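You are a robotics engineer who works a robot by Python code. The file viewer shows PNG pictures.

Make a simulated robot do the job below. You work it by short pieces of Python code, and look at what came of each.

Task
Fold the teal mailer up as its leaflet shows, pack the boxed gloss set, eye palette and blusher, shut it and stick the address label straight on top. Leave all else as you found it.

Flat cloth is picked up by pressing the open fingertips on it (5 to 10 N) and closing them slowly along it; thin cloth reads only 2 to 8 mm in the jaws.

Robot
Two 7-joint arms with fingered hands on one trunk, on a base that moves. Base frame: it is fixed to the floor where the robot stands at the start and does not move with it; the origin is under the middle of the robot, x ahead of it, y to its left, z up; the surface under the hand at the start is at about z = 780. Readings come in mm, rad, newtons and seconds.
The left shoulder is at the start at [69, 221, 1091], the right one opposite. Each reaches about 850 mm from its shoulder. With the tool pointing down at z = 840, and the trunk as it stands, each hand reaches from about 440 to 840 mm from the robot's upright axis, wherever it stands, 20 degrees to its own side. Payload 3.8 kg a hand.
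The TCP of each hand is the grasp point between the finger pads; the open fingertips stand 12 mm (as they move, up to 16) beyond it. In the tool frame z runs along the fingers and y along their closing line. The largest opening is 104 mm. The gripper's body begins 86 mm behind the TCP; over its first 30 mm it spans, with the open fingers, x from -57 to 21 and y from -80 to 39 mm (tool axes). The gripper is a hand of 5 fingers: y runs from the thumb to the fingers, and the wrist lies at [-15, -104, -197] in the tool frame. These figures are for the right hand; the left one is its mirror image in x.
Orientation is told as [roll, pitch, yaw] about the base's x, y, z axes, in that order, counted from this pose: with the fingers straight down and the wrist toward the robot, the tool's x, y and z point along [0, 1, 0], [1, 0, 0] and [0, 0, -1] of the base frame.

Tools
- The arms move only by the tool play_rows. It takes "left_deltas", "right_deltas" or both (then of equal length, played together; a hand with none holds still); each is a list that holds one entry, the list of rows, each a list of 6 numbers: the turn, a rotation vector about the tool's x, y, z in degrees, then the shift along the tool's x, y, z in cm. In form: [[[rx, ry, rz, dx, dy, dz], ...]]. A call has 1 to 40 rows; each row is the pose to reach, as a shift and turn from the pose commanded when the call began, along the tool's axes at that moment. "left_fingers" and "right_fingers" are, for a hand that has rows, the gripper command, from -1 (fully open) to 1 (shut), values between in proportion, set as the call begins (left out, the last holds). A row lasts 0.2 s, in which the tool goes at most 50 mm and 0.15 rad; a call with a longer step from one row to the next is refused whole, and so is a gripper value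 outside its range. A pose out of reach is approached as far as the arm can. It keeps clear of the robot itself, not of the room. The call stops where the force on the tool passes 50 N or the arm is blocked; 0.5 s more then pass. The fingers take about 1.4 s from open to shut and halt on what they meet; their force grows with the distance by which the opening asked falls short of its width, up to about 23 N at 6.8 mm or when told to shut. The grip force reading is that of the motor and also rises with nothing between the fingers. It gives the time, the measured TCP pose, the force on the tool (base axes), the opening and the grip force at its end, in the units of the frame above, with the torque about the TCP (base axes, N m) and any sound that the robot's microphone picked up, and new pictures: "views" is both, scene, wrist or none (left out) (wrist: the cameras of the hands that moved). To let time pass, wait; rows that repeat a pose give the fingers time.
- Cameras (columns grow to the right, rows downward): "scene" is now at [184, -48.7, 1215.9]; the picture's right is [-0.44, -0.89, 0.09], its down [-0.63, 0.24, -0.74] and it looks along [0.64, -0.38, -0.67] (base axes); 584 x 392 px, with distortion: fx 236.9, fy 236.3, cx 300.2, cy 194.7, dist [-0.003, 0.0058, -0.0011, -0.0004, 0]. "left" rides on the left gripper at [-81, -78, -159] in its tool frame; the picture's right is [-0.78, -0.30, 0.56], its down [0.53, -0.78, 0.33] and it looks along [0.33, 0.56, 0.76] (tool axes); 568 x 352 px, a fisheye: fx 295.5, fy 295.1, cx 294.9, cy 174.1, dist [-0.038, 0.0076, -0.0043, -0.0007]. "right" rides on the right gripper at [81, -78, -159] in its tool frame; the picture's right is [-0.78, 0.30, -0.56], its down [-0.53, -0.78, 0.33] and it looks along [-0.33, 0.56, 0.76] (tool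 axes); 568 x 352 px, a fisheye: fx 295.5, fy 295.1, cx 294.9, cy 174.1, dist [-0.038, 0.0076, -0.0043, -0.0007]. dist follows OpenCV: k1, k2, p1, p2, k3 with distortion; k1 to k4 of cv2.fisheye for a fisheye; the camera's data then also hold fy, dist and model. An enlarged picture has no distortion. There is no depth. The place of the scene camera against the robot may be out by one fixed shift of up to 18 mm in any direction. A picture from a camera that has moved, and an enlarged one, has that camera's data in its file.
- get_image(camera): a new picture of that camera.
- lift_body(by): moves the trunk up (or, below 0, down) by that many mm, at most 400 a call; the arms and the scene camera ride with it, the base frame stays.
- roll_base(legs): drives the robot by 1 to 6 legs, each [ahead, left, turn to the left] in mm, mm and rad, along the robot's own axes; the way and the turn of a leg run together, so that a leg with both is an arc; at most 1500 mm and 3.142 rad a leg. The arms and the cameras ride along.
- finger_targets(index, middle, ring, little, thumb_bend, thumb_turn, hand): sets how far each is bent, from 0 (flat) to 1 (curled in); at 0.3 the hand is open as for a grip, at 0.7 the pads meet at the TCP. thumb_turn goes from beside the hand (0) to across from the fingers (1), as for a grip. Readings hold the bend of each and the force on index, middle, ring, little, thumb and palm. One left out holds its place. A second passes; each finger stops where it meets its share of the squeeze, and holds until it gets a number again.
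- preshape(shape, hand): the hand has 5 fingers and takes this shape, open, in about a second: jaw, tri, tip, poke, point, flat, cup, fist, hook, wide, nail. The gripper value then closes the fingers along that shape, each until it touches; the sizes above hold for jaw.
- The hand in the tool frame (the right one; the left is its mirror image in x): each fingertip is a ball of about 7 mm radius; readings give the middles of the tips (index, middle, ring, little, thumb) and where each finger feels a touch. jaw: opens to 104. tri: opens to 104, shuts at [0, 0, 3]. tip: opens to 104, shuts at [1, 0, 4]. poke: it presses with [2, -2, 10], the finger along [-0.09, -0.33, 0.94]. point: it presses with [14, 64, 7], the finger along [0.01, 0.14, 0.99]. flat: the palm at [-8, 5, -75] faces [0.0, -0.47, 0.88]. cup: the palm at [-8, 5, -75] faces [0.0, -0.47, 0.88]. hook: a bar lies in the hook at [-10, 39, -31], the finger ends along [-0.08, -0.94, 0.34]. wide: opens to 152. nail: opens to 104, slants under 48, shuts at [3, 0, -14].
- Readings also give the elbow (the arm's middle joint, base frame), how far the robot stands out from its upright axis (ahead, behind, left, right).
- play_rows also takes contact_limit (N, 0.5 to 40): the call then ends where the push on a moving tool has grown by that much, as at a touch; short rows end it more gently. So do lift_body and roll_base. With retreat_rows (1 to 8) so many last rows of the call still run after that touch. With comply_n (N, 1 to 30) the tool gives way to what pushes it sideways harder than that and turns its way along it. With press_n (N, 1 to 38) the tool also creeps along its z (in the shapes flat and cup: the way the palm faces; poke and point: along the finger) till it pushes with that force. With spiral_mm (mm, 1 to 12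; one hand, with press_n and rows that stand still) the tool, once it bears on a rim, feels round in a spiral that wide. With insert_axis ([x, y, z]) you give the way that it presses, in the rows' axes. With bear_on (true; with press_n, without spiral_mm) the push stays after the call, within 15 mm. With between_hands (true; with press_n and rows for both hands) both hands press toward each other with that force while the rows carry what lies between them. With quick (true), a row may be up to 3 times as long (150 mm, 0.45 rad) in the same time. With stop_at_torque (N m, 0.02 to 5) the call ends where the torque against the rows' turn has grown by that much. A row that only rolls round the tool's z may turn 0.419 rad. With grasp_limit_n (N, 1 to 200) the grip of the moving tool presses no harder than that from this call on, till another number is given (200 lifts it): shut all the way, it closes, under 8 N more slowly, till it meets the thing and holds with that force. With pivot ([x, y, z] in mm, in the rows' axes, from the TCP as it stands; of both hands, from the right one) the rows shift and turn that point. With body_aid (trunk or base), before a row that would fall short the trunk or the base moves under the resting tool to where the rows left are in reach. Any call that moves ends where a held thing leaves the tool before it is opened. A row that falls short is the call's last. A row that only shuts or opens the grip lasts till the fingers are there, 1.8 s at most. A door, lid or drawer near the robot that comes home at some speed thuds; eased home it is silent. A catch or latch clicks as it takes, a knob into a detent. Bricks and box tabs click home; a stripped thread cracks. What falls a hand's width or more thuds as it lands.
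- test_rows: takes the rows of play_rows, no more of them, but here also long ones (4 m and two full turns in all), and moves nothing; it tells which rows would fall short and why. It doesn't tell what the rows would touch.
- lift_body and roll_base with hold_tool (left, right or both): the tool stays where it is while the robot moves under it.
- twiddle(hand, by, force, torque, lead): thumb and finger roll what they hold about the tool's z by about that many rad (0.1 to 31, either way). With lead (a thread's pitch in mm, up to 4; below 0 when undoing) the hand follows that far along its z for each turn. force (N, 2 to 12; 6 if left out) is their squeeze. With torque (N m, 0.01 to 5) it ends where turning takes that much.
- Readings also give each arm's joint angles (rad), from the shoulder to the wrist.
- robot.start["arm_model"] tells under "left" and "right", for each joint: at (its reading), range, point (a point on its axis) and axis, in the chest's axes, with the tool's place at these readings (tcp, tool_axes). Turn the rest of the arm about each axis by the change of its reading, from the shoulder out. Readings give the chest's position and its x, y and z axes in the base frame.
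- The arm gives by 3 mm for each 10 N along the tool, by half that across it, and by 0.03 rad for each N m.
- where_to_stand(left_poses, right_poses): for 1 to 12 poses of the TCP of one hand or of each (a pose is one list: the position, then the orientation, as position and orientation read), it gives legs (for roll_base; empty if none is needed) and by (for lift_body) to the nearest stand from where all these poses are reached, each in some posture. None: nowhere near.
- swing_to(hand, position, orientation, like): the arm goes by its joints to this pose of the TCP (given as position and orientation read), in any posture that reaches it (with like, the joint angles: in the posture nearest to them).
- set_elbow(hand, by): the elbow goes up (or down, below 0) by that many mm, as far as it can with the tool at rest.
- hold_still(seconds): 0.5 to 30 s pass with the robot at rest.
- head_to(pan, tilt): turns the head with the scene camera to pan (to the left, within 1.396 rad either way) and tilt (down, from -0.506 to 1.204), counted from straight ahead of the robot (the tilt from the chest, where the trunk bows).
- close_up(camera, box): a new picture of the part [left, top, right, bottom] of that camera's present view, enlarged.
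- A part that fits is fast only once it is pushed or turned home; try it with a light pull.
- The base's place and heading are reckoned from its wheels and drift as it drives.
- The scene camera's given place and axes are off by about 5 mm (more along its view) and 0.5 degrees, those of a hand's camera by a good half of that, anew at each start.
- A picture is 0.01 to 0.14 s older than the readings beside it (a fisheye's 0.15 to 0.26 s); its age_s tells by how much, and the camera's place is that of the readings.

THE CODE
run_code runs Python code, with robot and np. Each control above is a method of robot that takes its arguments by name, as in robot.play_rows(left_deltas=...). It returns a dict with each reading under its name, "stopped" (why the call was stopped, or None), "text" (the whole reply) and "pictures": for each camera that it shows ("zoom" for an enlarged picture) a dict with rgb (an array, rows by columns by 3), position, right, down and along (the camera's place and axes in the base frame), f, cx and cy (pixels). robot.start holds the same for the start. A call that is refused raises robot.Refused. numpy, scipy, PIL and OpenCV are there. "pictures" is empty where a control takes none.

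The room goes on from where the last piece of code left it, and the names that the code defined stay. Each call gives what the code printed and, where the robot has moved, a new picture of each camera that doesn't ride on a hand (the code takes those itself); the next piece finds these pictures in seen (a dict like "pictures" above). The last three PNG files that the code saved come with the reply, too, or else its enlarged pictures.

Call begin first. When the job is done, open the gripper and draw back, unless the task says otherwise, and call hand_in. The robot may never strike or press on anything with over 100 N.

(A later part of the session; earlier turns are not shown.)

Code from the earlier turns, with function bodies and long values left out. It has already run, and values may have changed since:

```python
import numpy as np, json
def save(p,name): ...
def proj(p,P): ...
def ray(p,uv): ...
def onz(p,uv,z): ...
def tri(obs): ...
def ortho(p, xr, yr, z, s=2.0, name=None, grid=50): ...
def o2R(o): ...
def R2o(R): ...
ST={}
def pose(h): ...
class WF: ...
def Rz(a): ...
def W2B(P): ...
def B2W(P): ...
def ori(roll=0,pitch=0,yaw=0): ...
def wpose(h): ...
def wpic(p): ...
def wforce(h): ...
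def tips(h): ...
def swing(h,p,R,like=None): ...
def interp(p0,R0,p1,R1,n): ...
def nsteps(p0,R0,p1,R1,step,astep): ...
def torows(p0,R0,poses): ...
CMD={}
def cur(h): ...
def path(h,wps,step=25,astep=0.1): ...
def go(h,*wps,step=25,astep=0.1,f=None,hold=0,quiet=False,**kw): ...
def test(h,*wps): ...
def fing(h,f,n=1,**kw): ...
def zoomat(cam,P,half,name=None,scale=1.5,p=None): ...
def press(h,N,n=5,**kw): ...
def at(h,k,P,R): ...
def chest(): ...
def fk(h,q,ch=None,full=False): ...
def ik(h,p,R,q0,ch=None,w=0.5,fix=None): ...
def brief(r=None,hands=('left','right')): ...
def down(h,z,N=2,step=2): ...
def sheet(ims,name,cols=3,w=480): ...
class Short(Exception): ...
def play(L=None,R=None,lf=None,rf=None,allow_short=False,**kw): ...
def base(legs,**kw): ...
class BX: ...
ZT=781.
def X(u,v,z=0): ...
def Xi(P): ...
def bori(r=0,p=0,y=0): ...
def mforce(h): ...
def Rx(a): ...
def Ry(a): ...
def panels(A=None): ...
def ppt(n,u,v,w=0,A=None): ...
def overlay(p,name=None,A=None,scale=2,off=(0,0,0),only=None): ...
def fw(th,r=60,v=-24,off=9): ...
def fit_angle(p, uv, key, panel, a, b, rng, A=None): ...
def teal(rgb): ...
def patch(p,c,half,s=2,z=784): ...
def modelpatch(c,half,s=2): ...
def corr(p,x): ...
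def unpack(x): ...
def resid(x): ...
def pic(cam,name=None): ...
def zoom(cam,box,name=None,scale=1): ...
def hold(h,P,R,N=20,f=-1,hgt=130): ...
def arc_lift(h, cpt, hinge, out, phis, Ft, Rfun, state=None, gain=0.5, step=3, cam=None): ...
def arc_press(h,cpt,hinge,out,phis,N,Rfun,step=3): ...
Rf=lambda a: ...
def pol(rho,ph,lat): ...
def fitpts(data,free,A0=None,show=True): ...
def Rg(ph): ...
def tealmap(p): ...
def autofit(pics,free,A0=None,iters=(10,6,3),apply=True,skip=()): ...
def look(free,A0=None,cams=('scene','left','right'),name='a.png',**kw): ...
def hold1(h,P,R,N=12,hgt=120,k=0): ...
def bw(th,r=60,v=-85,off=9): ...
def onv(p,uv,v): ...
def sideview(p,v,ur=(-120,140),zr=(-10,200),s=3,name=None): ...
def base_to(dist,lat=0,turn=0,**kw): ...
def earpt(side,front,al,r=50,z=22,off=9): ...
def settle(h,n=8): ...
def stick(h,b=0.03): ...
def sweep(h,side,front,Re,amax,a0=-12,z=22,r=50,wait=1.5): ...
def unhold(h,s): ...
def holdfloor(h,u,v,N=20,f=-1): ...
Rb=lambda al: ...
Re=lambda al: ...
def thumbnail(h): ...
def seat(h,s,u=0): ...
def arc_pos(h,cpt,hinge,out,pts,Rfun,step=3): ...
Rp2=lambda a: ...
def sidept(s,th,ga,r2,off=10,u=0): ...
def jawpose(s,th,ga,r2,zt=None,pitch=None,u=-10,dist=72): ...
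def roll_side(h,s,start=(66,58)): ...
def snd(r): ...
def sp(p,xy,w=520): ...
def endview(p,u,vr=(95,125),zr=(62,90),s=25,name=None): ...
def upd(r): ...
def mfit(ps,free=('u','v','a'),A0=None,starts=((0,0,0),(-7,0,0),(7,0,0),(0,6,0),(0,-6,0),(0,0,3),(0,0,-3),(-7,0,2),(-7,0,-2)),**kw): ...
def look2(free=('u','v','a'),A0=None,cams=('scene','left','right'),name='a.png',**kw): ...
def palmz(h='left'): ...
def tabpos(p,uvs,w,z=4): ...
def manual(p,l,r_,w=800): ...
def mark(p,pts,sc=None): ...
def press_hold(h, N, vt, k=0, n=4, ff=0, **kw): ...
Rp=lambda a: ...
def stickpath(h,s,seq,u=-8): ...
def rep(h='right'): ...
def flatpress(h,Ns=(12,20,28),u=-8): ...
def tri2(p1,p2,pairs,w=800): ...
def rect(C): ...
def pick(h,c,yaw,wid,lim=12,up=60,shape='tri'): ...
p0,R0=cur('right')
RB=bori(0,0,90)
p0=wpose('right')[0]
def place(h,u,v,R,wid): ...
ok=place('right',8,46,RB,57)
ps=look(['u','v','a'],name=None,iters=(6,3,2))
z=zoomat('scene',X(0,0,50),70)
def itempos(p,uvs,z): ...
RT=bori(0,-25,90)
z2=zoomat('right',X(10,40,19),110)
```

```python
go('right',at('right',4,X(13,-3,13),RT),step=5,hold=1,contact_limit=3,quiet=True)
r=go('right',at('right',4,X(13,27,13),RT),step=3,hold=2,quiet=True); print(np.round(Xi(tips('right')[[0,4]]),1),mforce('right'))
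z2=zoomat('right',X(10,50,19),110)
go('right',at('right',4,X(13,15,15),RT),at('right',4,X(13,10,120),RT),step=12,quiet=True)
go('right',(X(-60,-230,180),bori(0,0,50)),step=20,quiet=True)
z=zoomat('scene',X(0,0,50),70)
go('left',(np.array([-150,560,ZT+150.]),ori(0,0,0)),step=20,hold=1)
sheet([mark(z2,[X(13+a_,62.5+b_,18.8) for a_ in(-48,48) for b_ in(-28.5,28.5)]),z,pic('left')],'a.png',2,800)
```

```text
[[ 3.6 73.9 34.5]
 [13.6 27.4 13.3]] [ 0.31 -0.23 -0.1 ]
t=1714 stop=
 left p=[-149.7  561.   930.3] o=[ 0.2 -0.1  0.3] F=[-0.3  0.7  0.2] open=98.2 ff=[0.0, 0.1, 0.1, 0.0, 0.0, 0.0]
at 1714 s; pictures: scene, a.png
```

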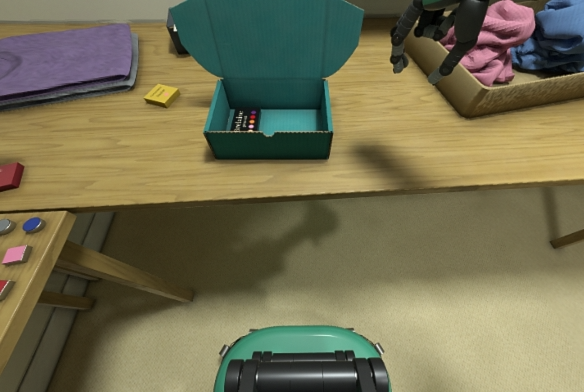

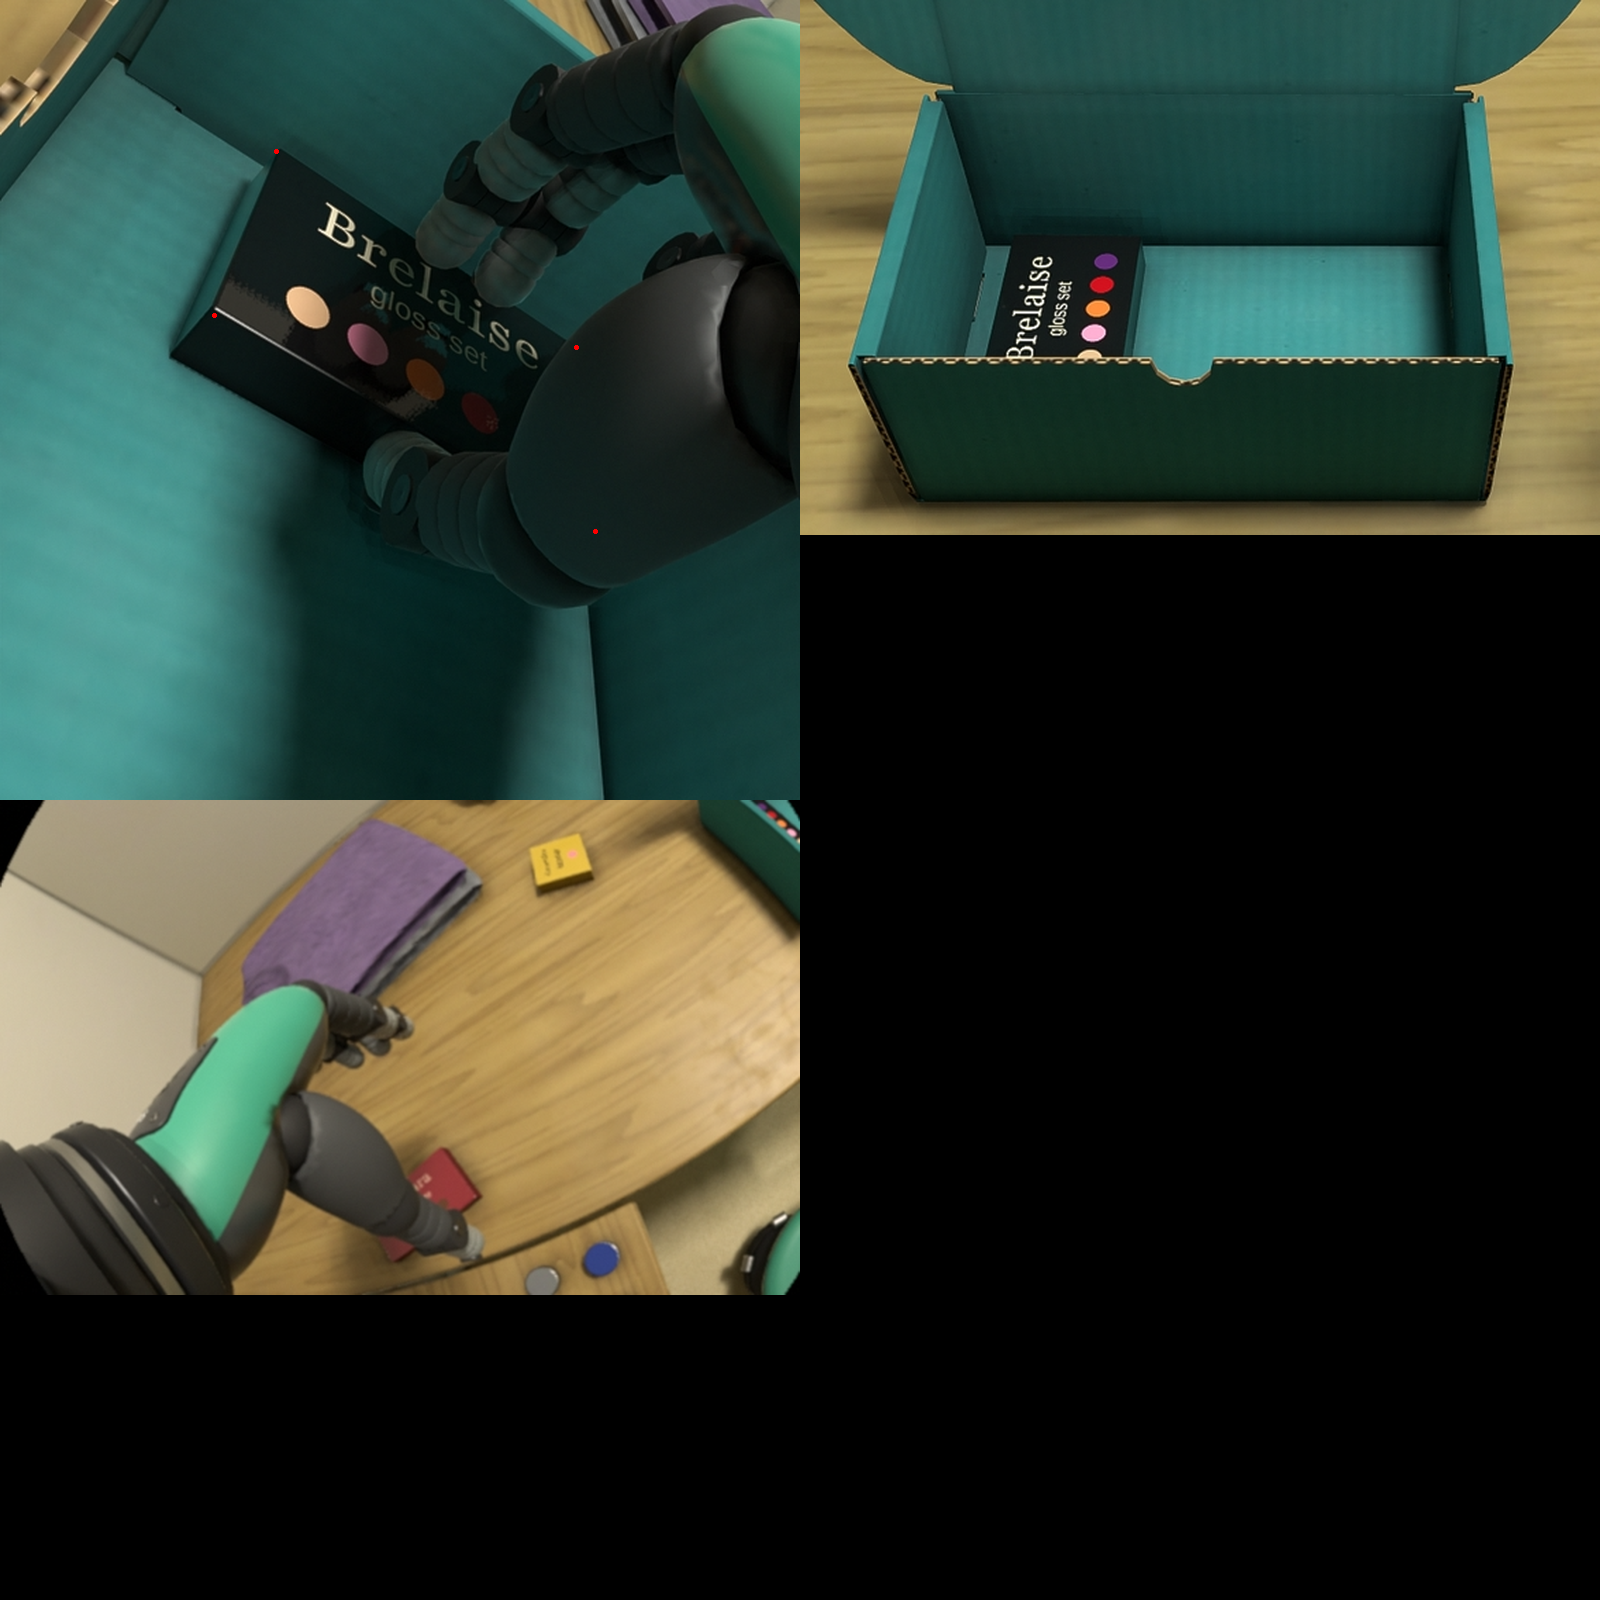

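```python
r=base([[0,75,0]]); CMD.clear()
go('left',(np.array([-225,750,ZT+130.]),ori(0,0,5)),step=20,hold=2)
upd(robot.head_to(pan=0.55,tilt=0.75))
Pp=np.array([-166,690,ZT+15.]); Bp=np.array([66,409,ZT+15.])
g1=zoomat('left',Pp,70); g2=zoomat('scene',Pp,35)
sheet([g1,g2,pic('scene')],'a.png',2,800)
```

```text
t=1716 stop=
 left p=[-142.9  635.3  931.5] o=[ 0.2 -0.1  0.2] F=[-0.1 -0.5  0.8] open=98.2 ff=[0.0, 0.1, 0.0, 0.0, 0.1, 0.0]
 right p=[-128.3  -30.2  961.9] o=[ 0.1  0.  45.4] F=[ 0.2 -1.  -0.5] open=37.5 ff=[0.0, 0.0, 0.1, 0.1, 0.0, 0.0]
base [-651.8  178.8    0. ] -4.87 [601.0, 343.0, 563.0, 509.0]
t=1718 stop=
 left p=[-226.9  751.   909.5] o=[-0.1  0.   4.9] F=[ 1.1 -0.7 -0.3] open=98.2 ff=[0.0, 0.0, 0.0, 0.0, 0.1, 0.0]
at 1719 s; pictures: scene, a.png
```

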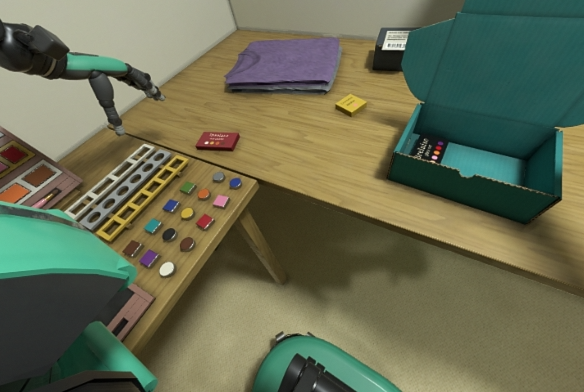

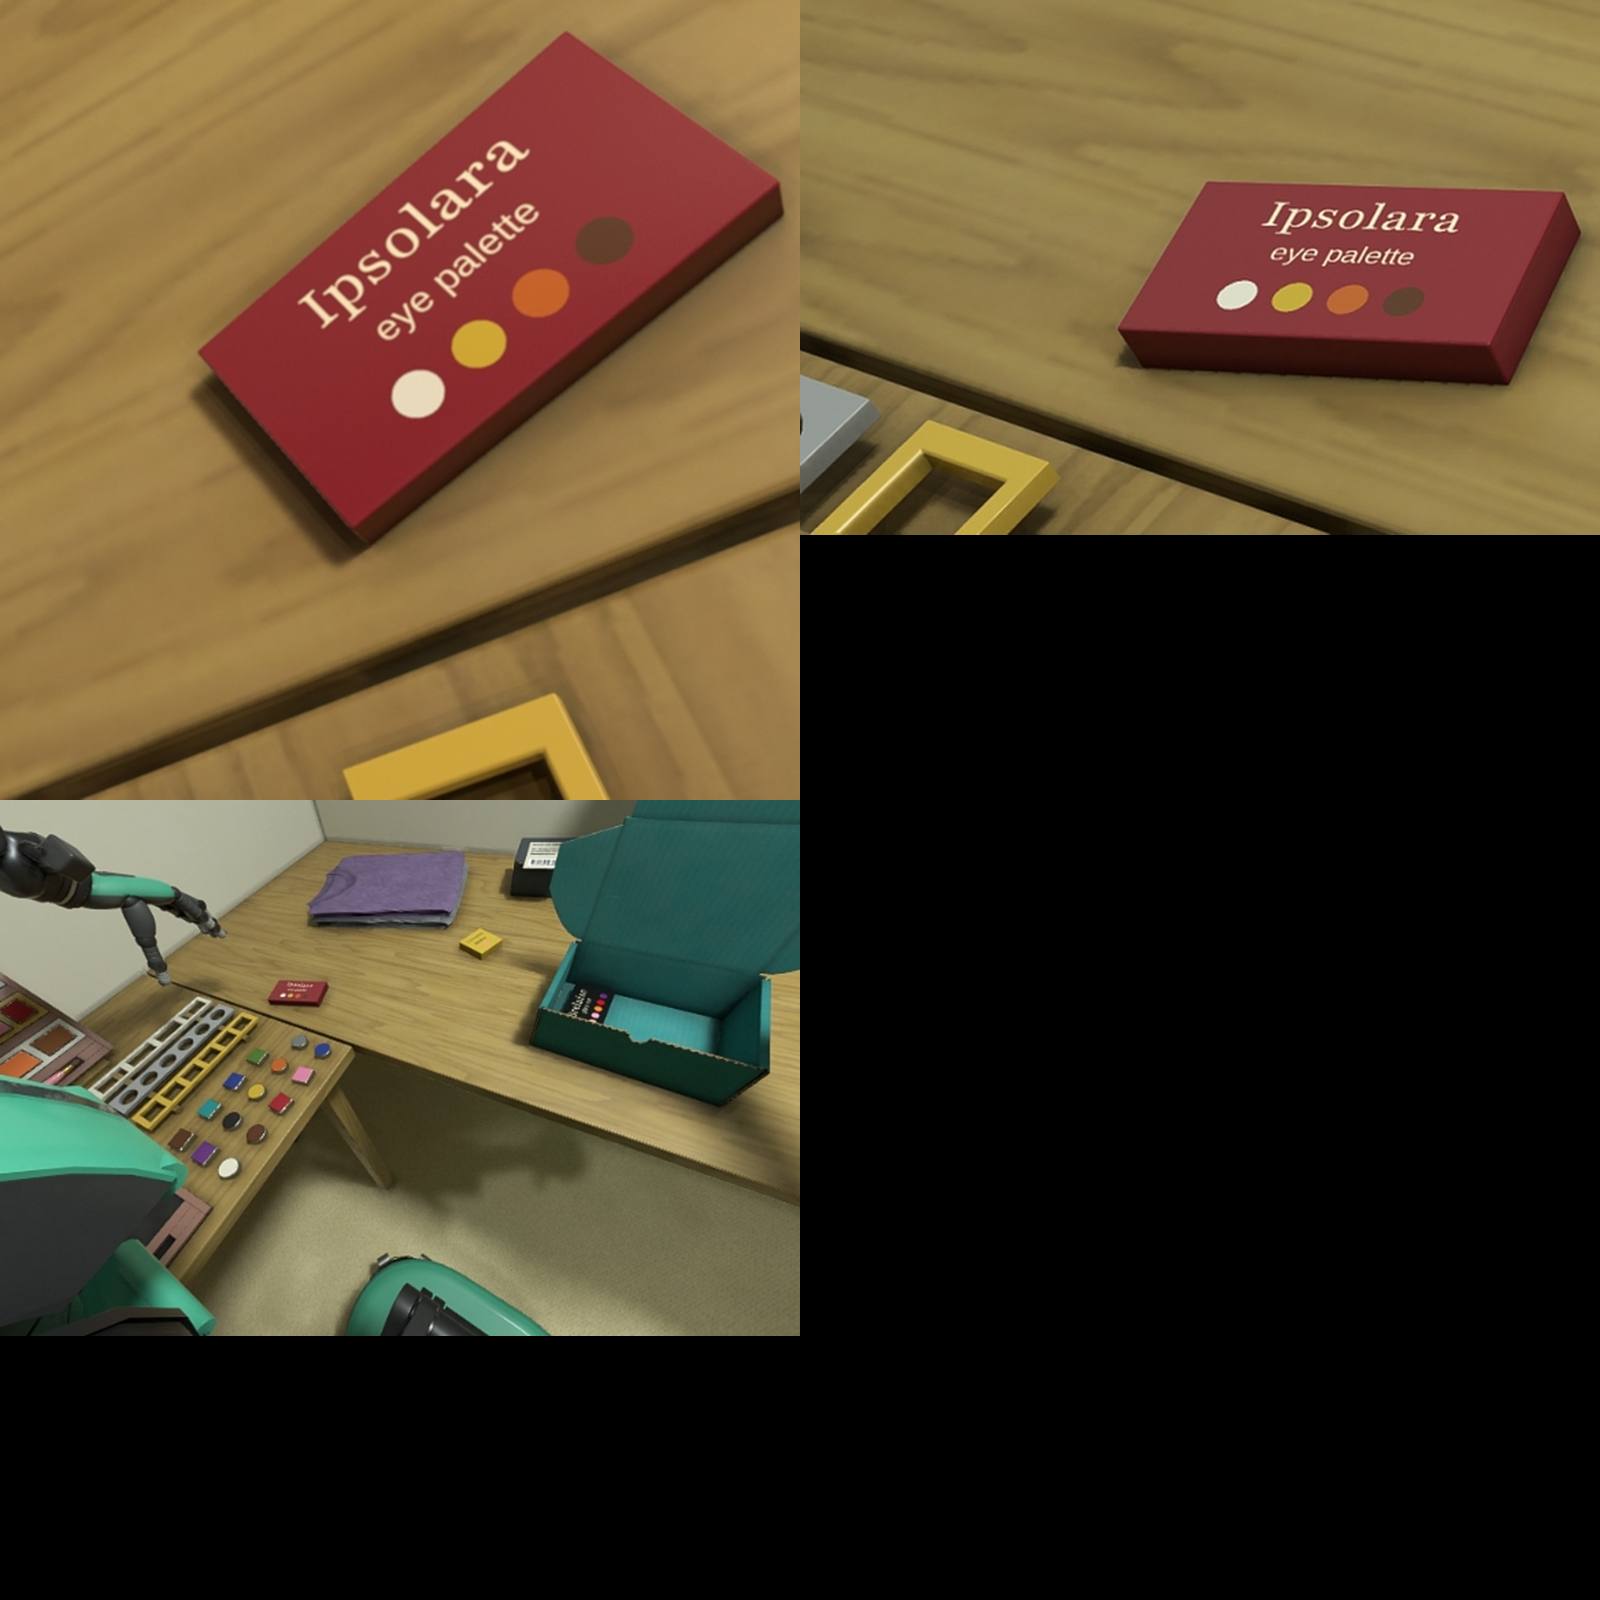

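```python
C=tri2(g1,g2,[((198,352),(406,182)),((567,31),(763,193)),((780,182),(691,346)),((354,531),(318,329)),((783,216),(709,384)),((370,545),(341,367))]); Pc=rect(C)
print('elbow',np.round(B2W(ST['left_elbow'])))
upd(robot.head_to(pan=1.1,tilt=0.6)); p=pic('scene'); sheet([p],'a.png',1,1168); pside=p
upd(robot.head_to(pan=0.55,tilt=0.75))
```

```text
[-135.4  716.2   11.6] [1. 1.]
[-109.4  620.    11.5] [0.8 0.8]
[-161.5  605.7   11.2] [1. 1.]
[-188.1  701.7   11.8] [1.5 1.5]
[-161.6  606.1   -1.6] [1.4 1.4]
[-187.9  701.8   -0.8] [1.1 1.1]
centre [-148.6  660.9   11.5] len 99.7 wid 54.4 yaw 15.3 15.4
elbow [-646.  658. 1148.]
at 1722 s; pictures: scene, a.png
```

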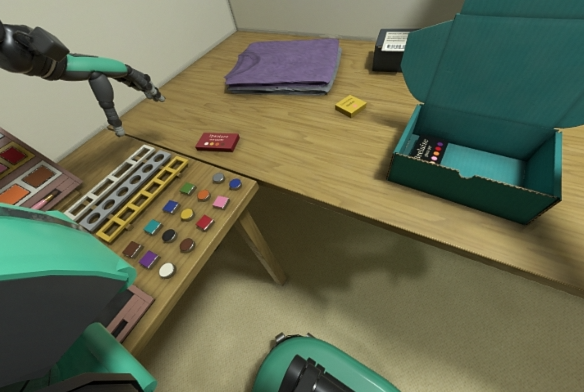

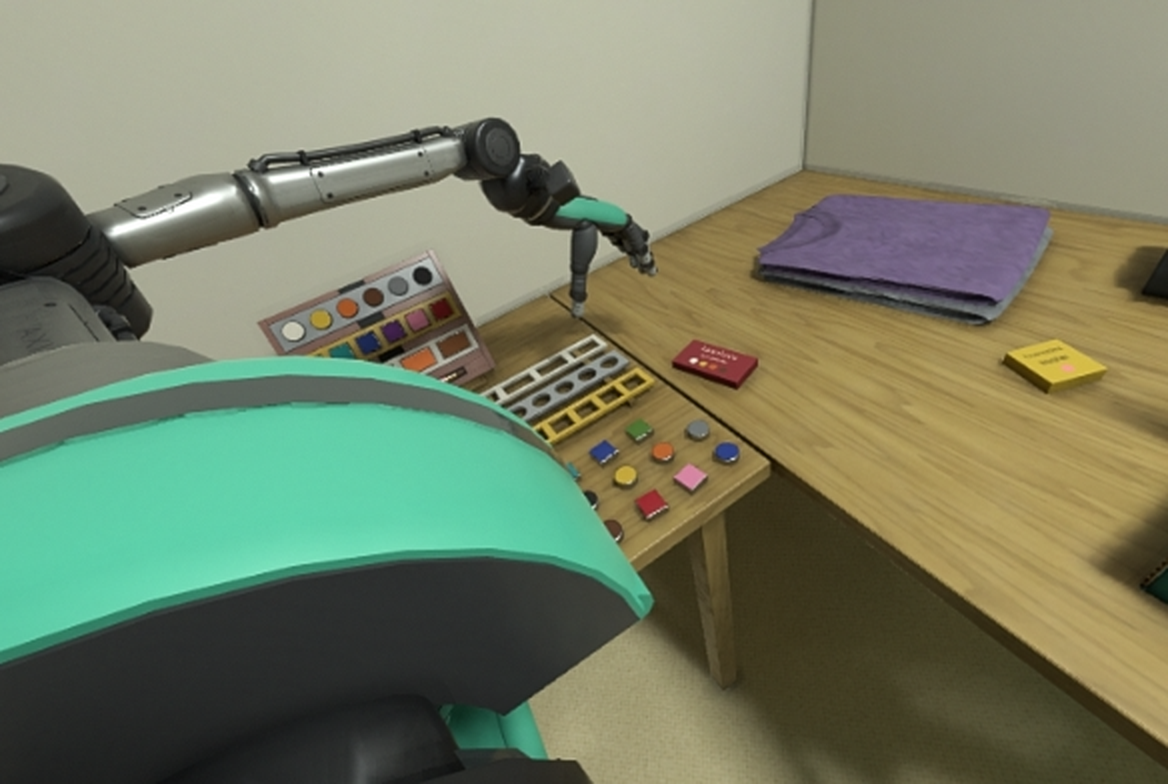

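```python
ok=pick('left',Pc,15.3,54.4)
p0=wpose('left')[0]; print('elbow',np.round(B2W(ST['left_elbow'])))
sheet([zoomat('left',p0,90),zoomat('scene',p0,50)],'a.png',2,800)
```

```text
t=1735 stop=stopped in row 9 (left hand): the force on the tool changed by as much as was asked; the commanded pose now li
 left p=[-149.   661.1  790.8] o=[ 0.   0.1 15.3] F=[-0.3  0.3  0.8] open=77.3 ff=[0.0, 1.0, 0.0, 0.0, 0.0, 0.0]
tips [5.8 5.4 6.8] [0.0, 1.0, 0.0, 0.0, 0.0, 0.0]
48.9 [7.1, 5.9, 0.0, 0.1, 11.5, 0.0] [0.48 0.52 0.81] [5.5 6.2 6.5] [[-10.4, 27.2, 6.3], [8.5, 25.9, 3.7], None, None, [0.7, -28.6, 2.6]]
48.7 [5.9, 5.7, 0.0, 0.0, 11.7, 0.0] [-0.14 -0.52 -0.45]
elbow [-557.  677. 1127.]
at 1740 s; pictures: scene, a.png
```

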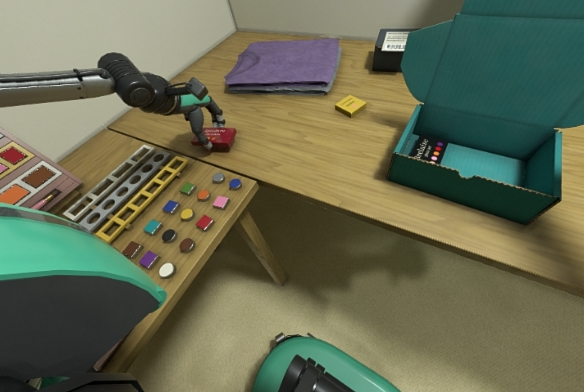

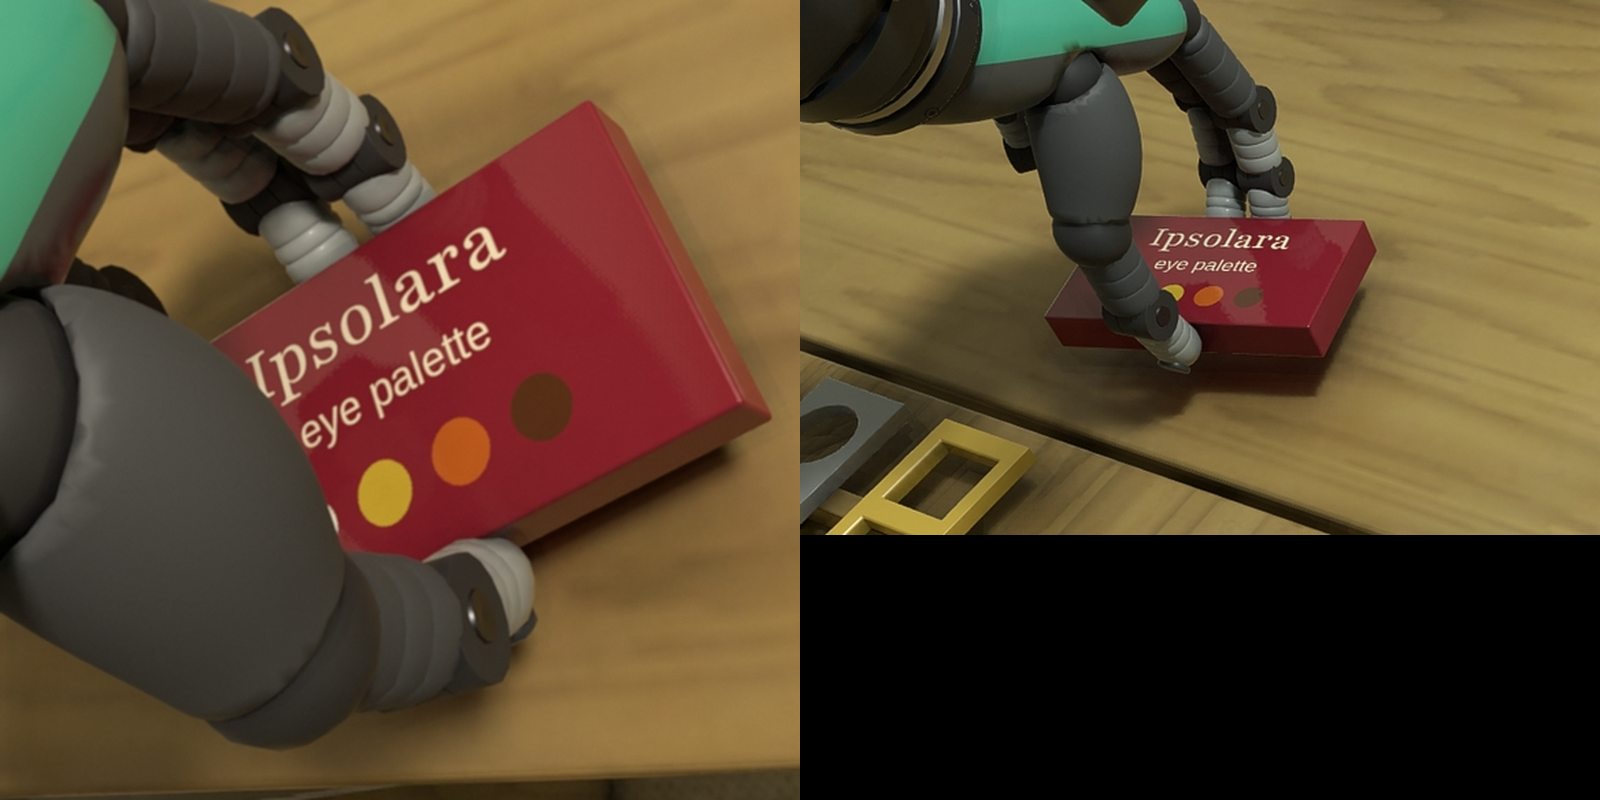

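```python
upd(robot.head_to(pan=0.0,tilt=0.8))
go('right',(X(-70,-290,190),bori(0,0,50)),step=20,quiet=True)
p0,R0=cur('left')
go('left',(np.array([p0[0]+10,p0[1]-10,ZT+130]),R0),(X(-50,260,135),bori(0,0,-50)),step=20,astep=0.08,quiet=True)
ps=look(['u','v','a'],cams=('scene','right'),name=None,iters=(6,3,2))
RB=bori(0,0,-90)
go('left',(X(0,60,130),RB),(X(10,-38,110),RB),step=20,astep=0.08,hold=2)
print(ST['left_opening'])
sheet([zoomat('left',X(0,-40,50),120),zoomat('scene',X(0,-10,70),70),overlay(ps[0],None,None,1.5)],'a.png',2,800)
```

```text
SOUND 1745.4 ['heard: thud']
t=1745 stop=stopped in row 11 (left hand): the held thing left the tool; the commanded pose is now the measured one
 left p=[-128.6  596.3  913.9] o=[-0.1  0.2  0.7] F=[ 0.2 -0.4 -0.1] open=21.2 ff=[0.0, 0.1, 0.0, 0.0, 0.1, 0.0]
 EXTRA: heard: thud
fit {'u': '-55.8(0.9)', 'v': '120.7(0.3)', 'a': '-5.0(0.2)'} n 105 med 0.57
t=1752 stop=
 left p=[-46.9  81.6 889. ] o=[ -0.1   0.1 -94.7] F=[ 0.2 -0.5 -0.6] open=0.1 ff=[0.0, 0.0, 0.0, 0.0, 0.1, 0.1]
0.1
at 1752 s; pictures: scene, a.png
```

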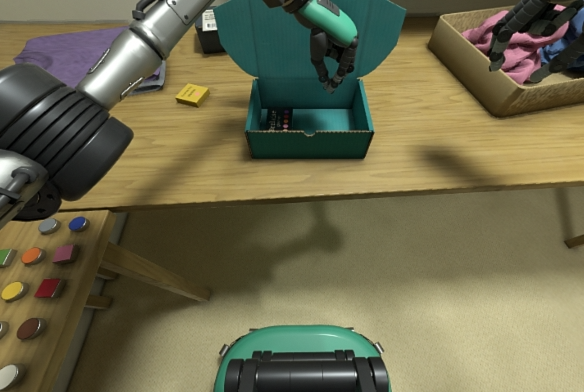

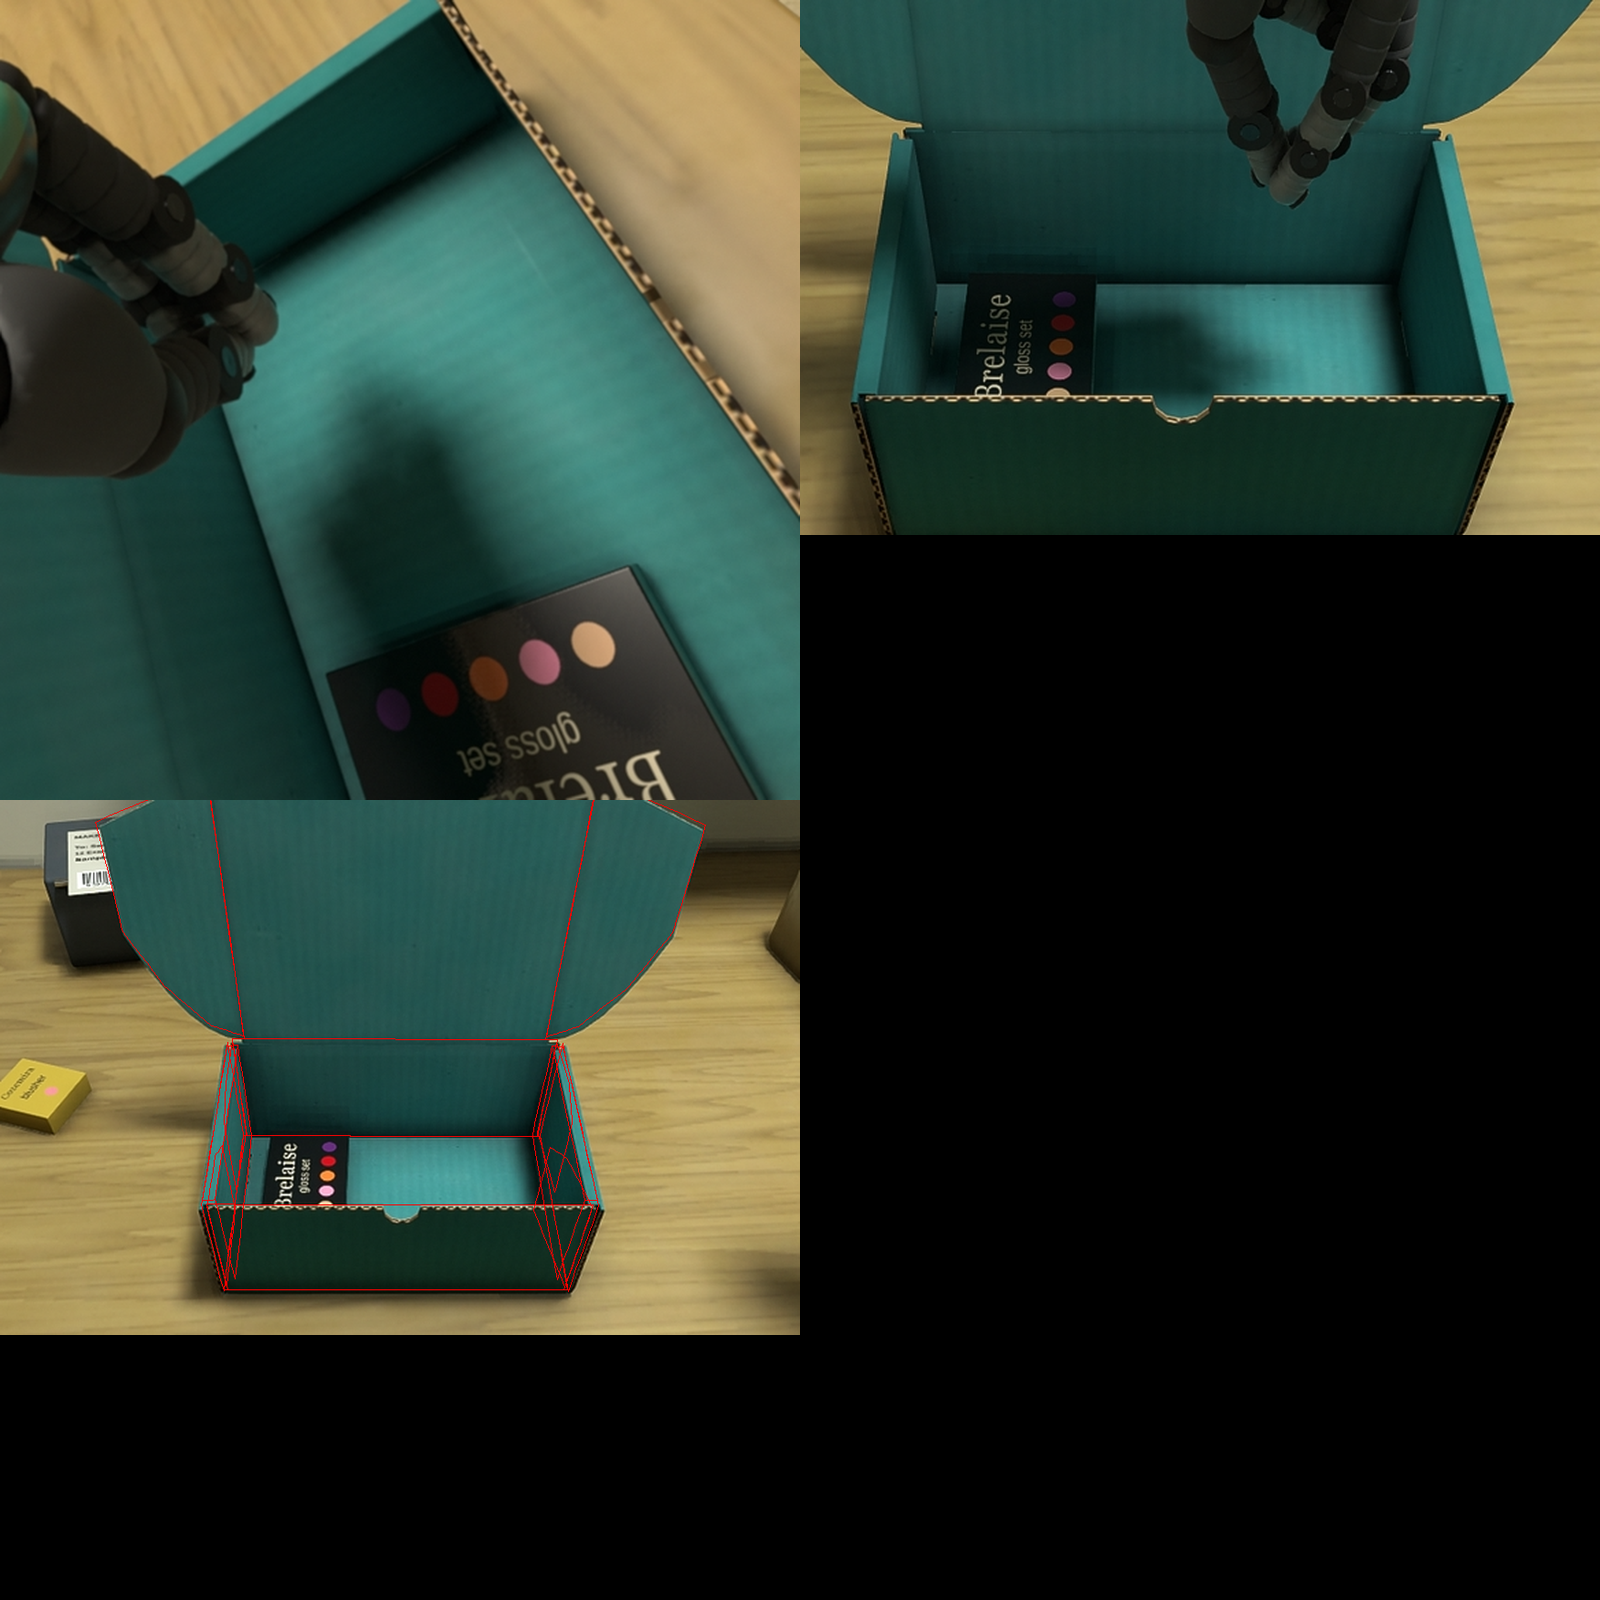

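```python
CMD.clear()
go('left',(X(-10,60,150),RB),(np.array([-150,520,ZT+190.]),ori(0,0,-10)),step=20,quiet=True,f=-0.5)
go('left',(np.array([-225,720,ZT+150.]),ori(0,0,5)),step=20,hold=1,quiet=True)
upd(robot.head_to(pan=0.55,tilt=0.75))
p=pic('scene'); sheet([p],'a.png',1,1168); sheet([pic('left')],'b.png',1,1136)
```

```text
at 1761 s; pictures: scene, a.png, b.png
```

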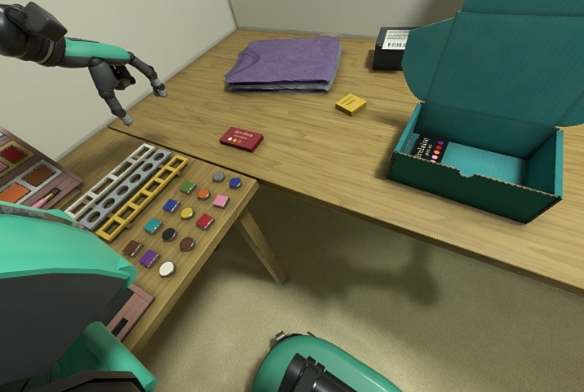

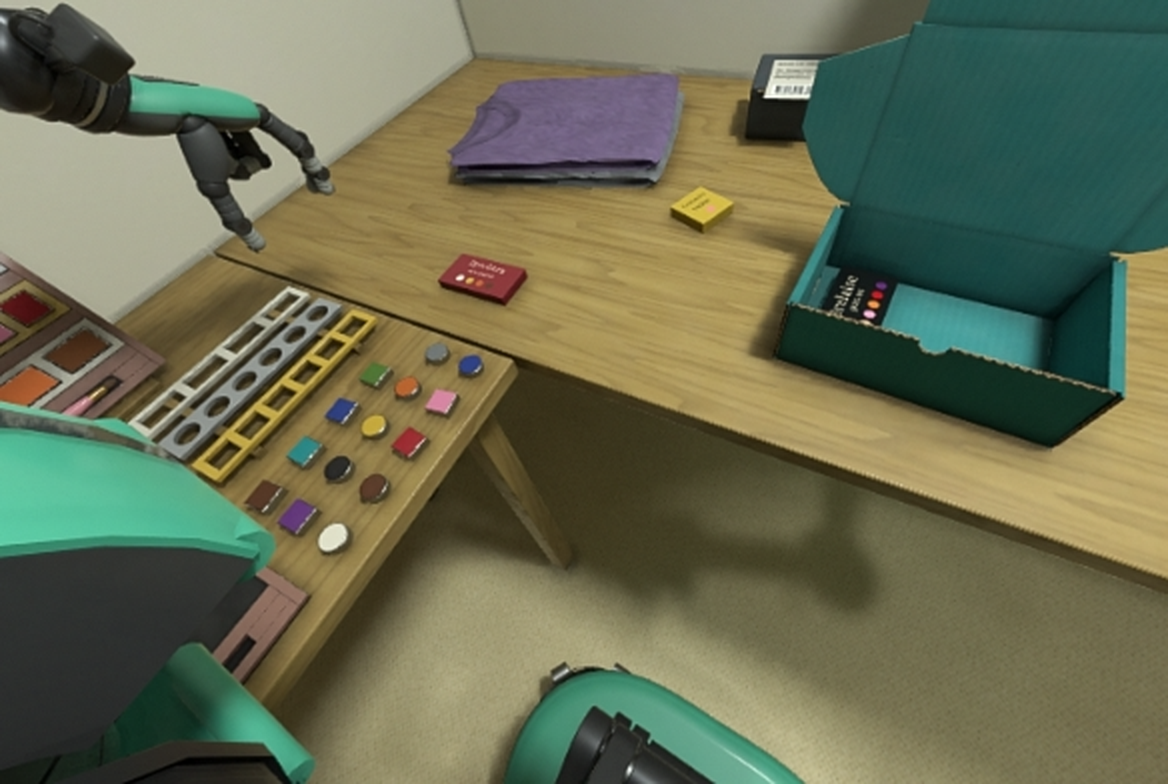

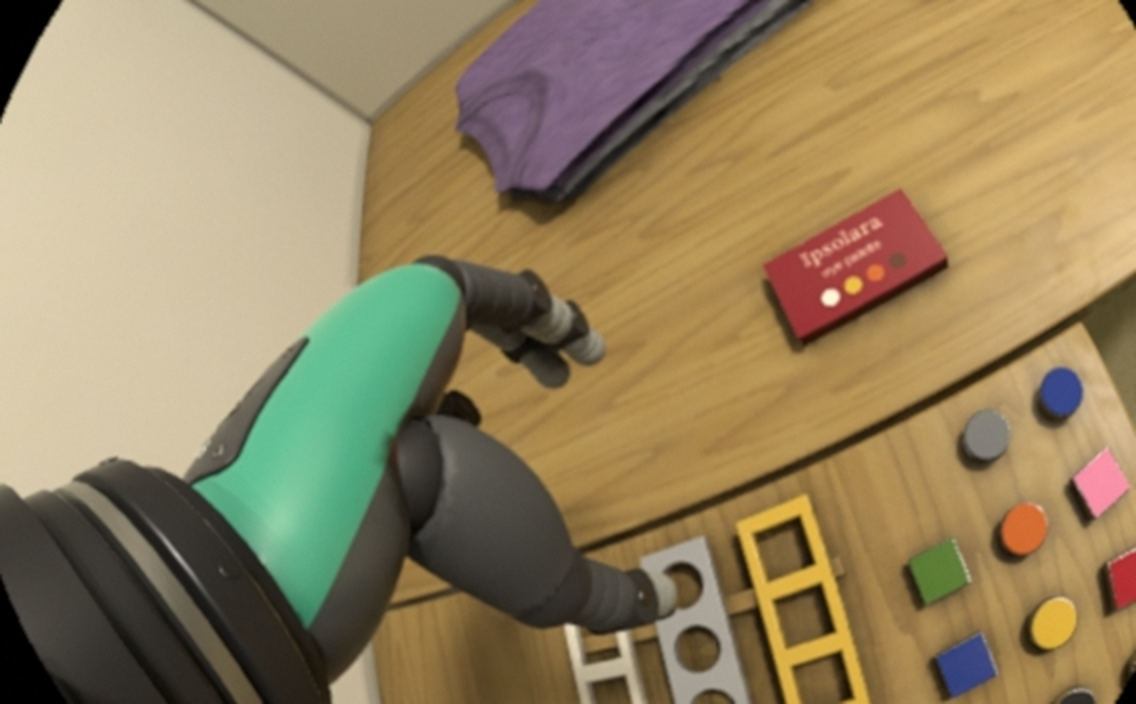

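```python
p=pic('left'); Pp=onz(p,(856/2,266/2),ZT+12); print(np.round(Pp))
g1=zoomat('left',Pp,65); g2=zoomat('scene',Pp,35)
sheet([g1,g2],'a.png',2,800)
```

```text
[-128.  603.  793.]
at 1761 s; pictures: a.png
```

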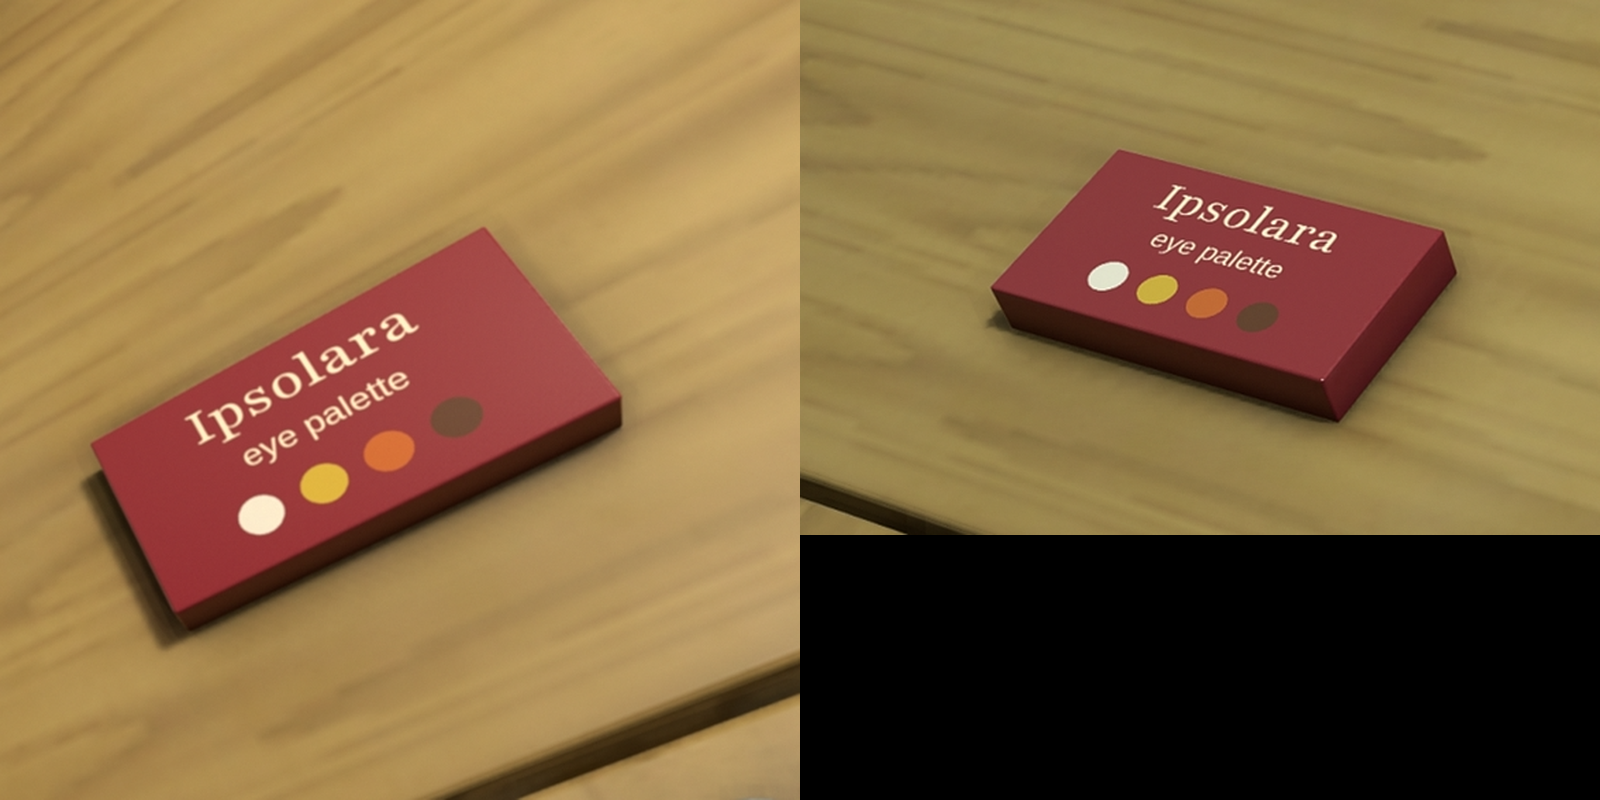

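```python
C=tri2(g1,g2,[((91,445),(319,150)),((486,227),(643,232)),((620,397),(523,380)),((176,613),(191,288))]); Pc=rect(C)
def grip(h,c,yaw,wid,lim=12,shape='tri',xo=0,sink=0):
    s=1 if h=='left' else -1
    R=ori(0,0,yaw); p=np.array([c[0],c[1],ZT])-R@np.array([xo*s,0,0]); f=1-(wid+22)/52
    if wpose(h)[0][2]>ZT+60: go(h,(p+[0,0,90],R),step=20,hold=1,quiet=True,grasp_limit_n=lim)
    if ST[h+'_shape']!=shape: upd(robot.preshape(shape=shape,hand=h)); settle(h,4)
    fing(h,f,3,grasp_limit_n=lim); settle(h,3)
    go(h,(p+[0,0,38],R),step=10,hold=2,quiet=True)
    go(h,(p+[0,0,22],R),step=5,hold=1,contact_limit=3,quiet=True)
    r=go(h,(p+[0,0,4],R),step=1.5,contact_limit=2,quiet=True)
    if sink: p0,R0=cur(h); go(h,p0-[0,0,sink],hold=1,quiet=True)
    print('tips',np.round(tips(h)[[0,1,4],2]-ZT,1),ST[h+'_finger forces'])
    if tips(h)[[0,1,4],2].min()-ZT>11: return False
    r=fing(h,1,6); settle(h,4); print(ST[h+'_opening'],ST[h+'_finger forces'],mforce(h),np.round(tips(h)[[0,1,4],2]-ZT,1),ST[h+'_touch'])
    return True
yw=np.degrees(np.arctan2(-(C[0]-C[1]+C[3]-C[2])[0],(C[0]-C[1]+C[3]-C[2])[1]))
ok=grip('left',Pc,yw,54.4,lim=9)
p0,R0=cur('left'); go('left',p0+[0,0,12],step=4,hold=2,quiet=True)
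ims=[]
for i in range(4):
    pp=wpose('left')[0]; ims.append(zoomat('left',pp,80)); print(ST['clock'],ST['left_opening'],ST['left_finger forces'],ST['left_touch'],np.array(ST['left_fingertips'])[[0,1,4]].tolist())
    if i<3: upd(robot.hold_still(seconds=3))
sheet(ims,'a.png',2,700)
```

```text
[-95.9 652.2  11.5] [1. 1.]
[-97.6 552.3  12.3] [0.7 0.7]
[-151.3  553.2   12.3] [1. 1.]
[-150.5  652.4   12. ] [1. 1.]
centre [-123.8  602.5   12. ] len 99.6 wid 54.1 yaw -0.7 -0.6
t=1771 stop=stopped in row 10 (left hand): the force on the tool changed by as much as was asked; the commanded pose now l
 left p=[-121.9  603.3  792.2] o=[ 0.  -0.1 -0.5] F=[-1.   0.9  0.4] open=77.6 ff=[0.1, 0.8, 0.0, 0.1, 0.1, 0.0]
tips [6.9 7.5 8. ] [0.1, 0.8, 0.0, 0.1, 0.1, 0.0]
49.0 [4.4, 4.3, 0.0, 0.1, 8.8, 0.1] [-0.14  0.28  0.05] [7.3 6.8 8.3] [[-9.0, 23.5, 3.7], [8.8, 24.2, 3.5], None, None, [-0.1, -31.3, 3.5]]
1776.6 49.0 [4.2, 4.5, 0.0, 0.0, 8.7, 0.0] [[-8.3, 24.5, 3.4], [7.9, 23.6, 3.9], None, None, [-0.1, -31.0, 2.9]] [[-7.4, 29.1, 3.7], [7.9, 28.7, 4.2], [-0.4, -36.7, 2.7]]
1779.6 48.3 [4.4, 4.3, 0.0, 0.1, 8.8, 0.1] [[-9.5, 24.3, 4.0], [8.6, 24.3, 4.0], None, None, [-0.2, -30.8, 3.1]] [[-8.5, 29.2, 4.5], [9.4, 28.6, 3.6], [-0.4, -36.7, 2.7]]
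1782.6 48.6 [4.4, 4.8, 0.0, 0.0, 9.2, 0.1] [[-9.3, 24.1, 3.6], [8.8, 24.2, 4.0], None, None, [0.6, -31.1, 3.1]] [[-8.5, 29.2, 4.5], [9.4, 28.6, 3.6], [-0.4, -36.7, 2.7]]
1785.6 48.3 [4.0, 4.8, 0.0, 0.0, 9.1, 0.0] [[-8.8, 24.3, 4.4], [8.7, 24.2, 4.3], None, None, [-0.1, -30.9, 2.8]] [[-8.5, 29.2, 4.5], [9.4, 28.6, 3.6], [-0.4, -36.7, 2.7]]
at 1786 s; pictures: scene, a.png
```

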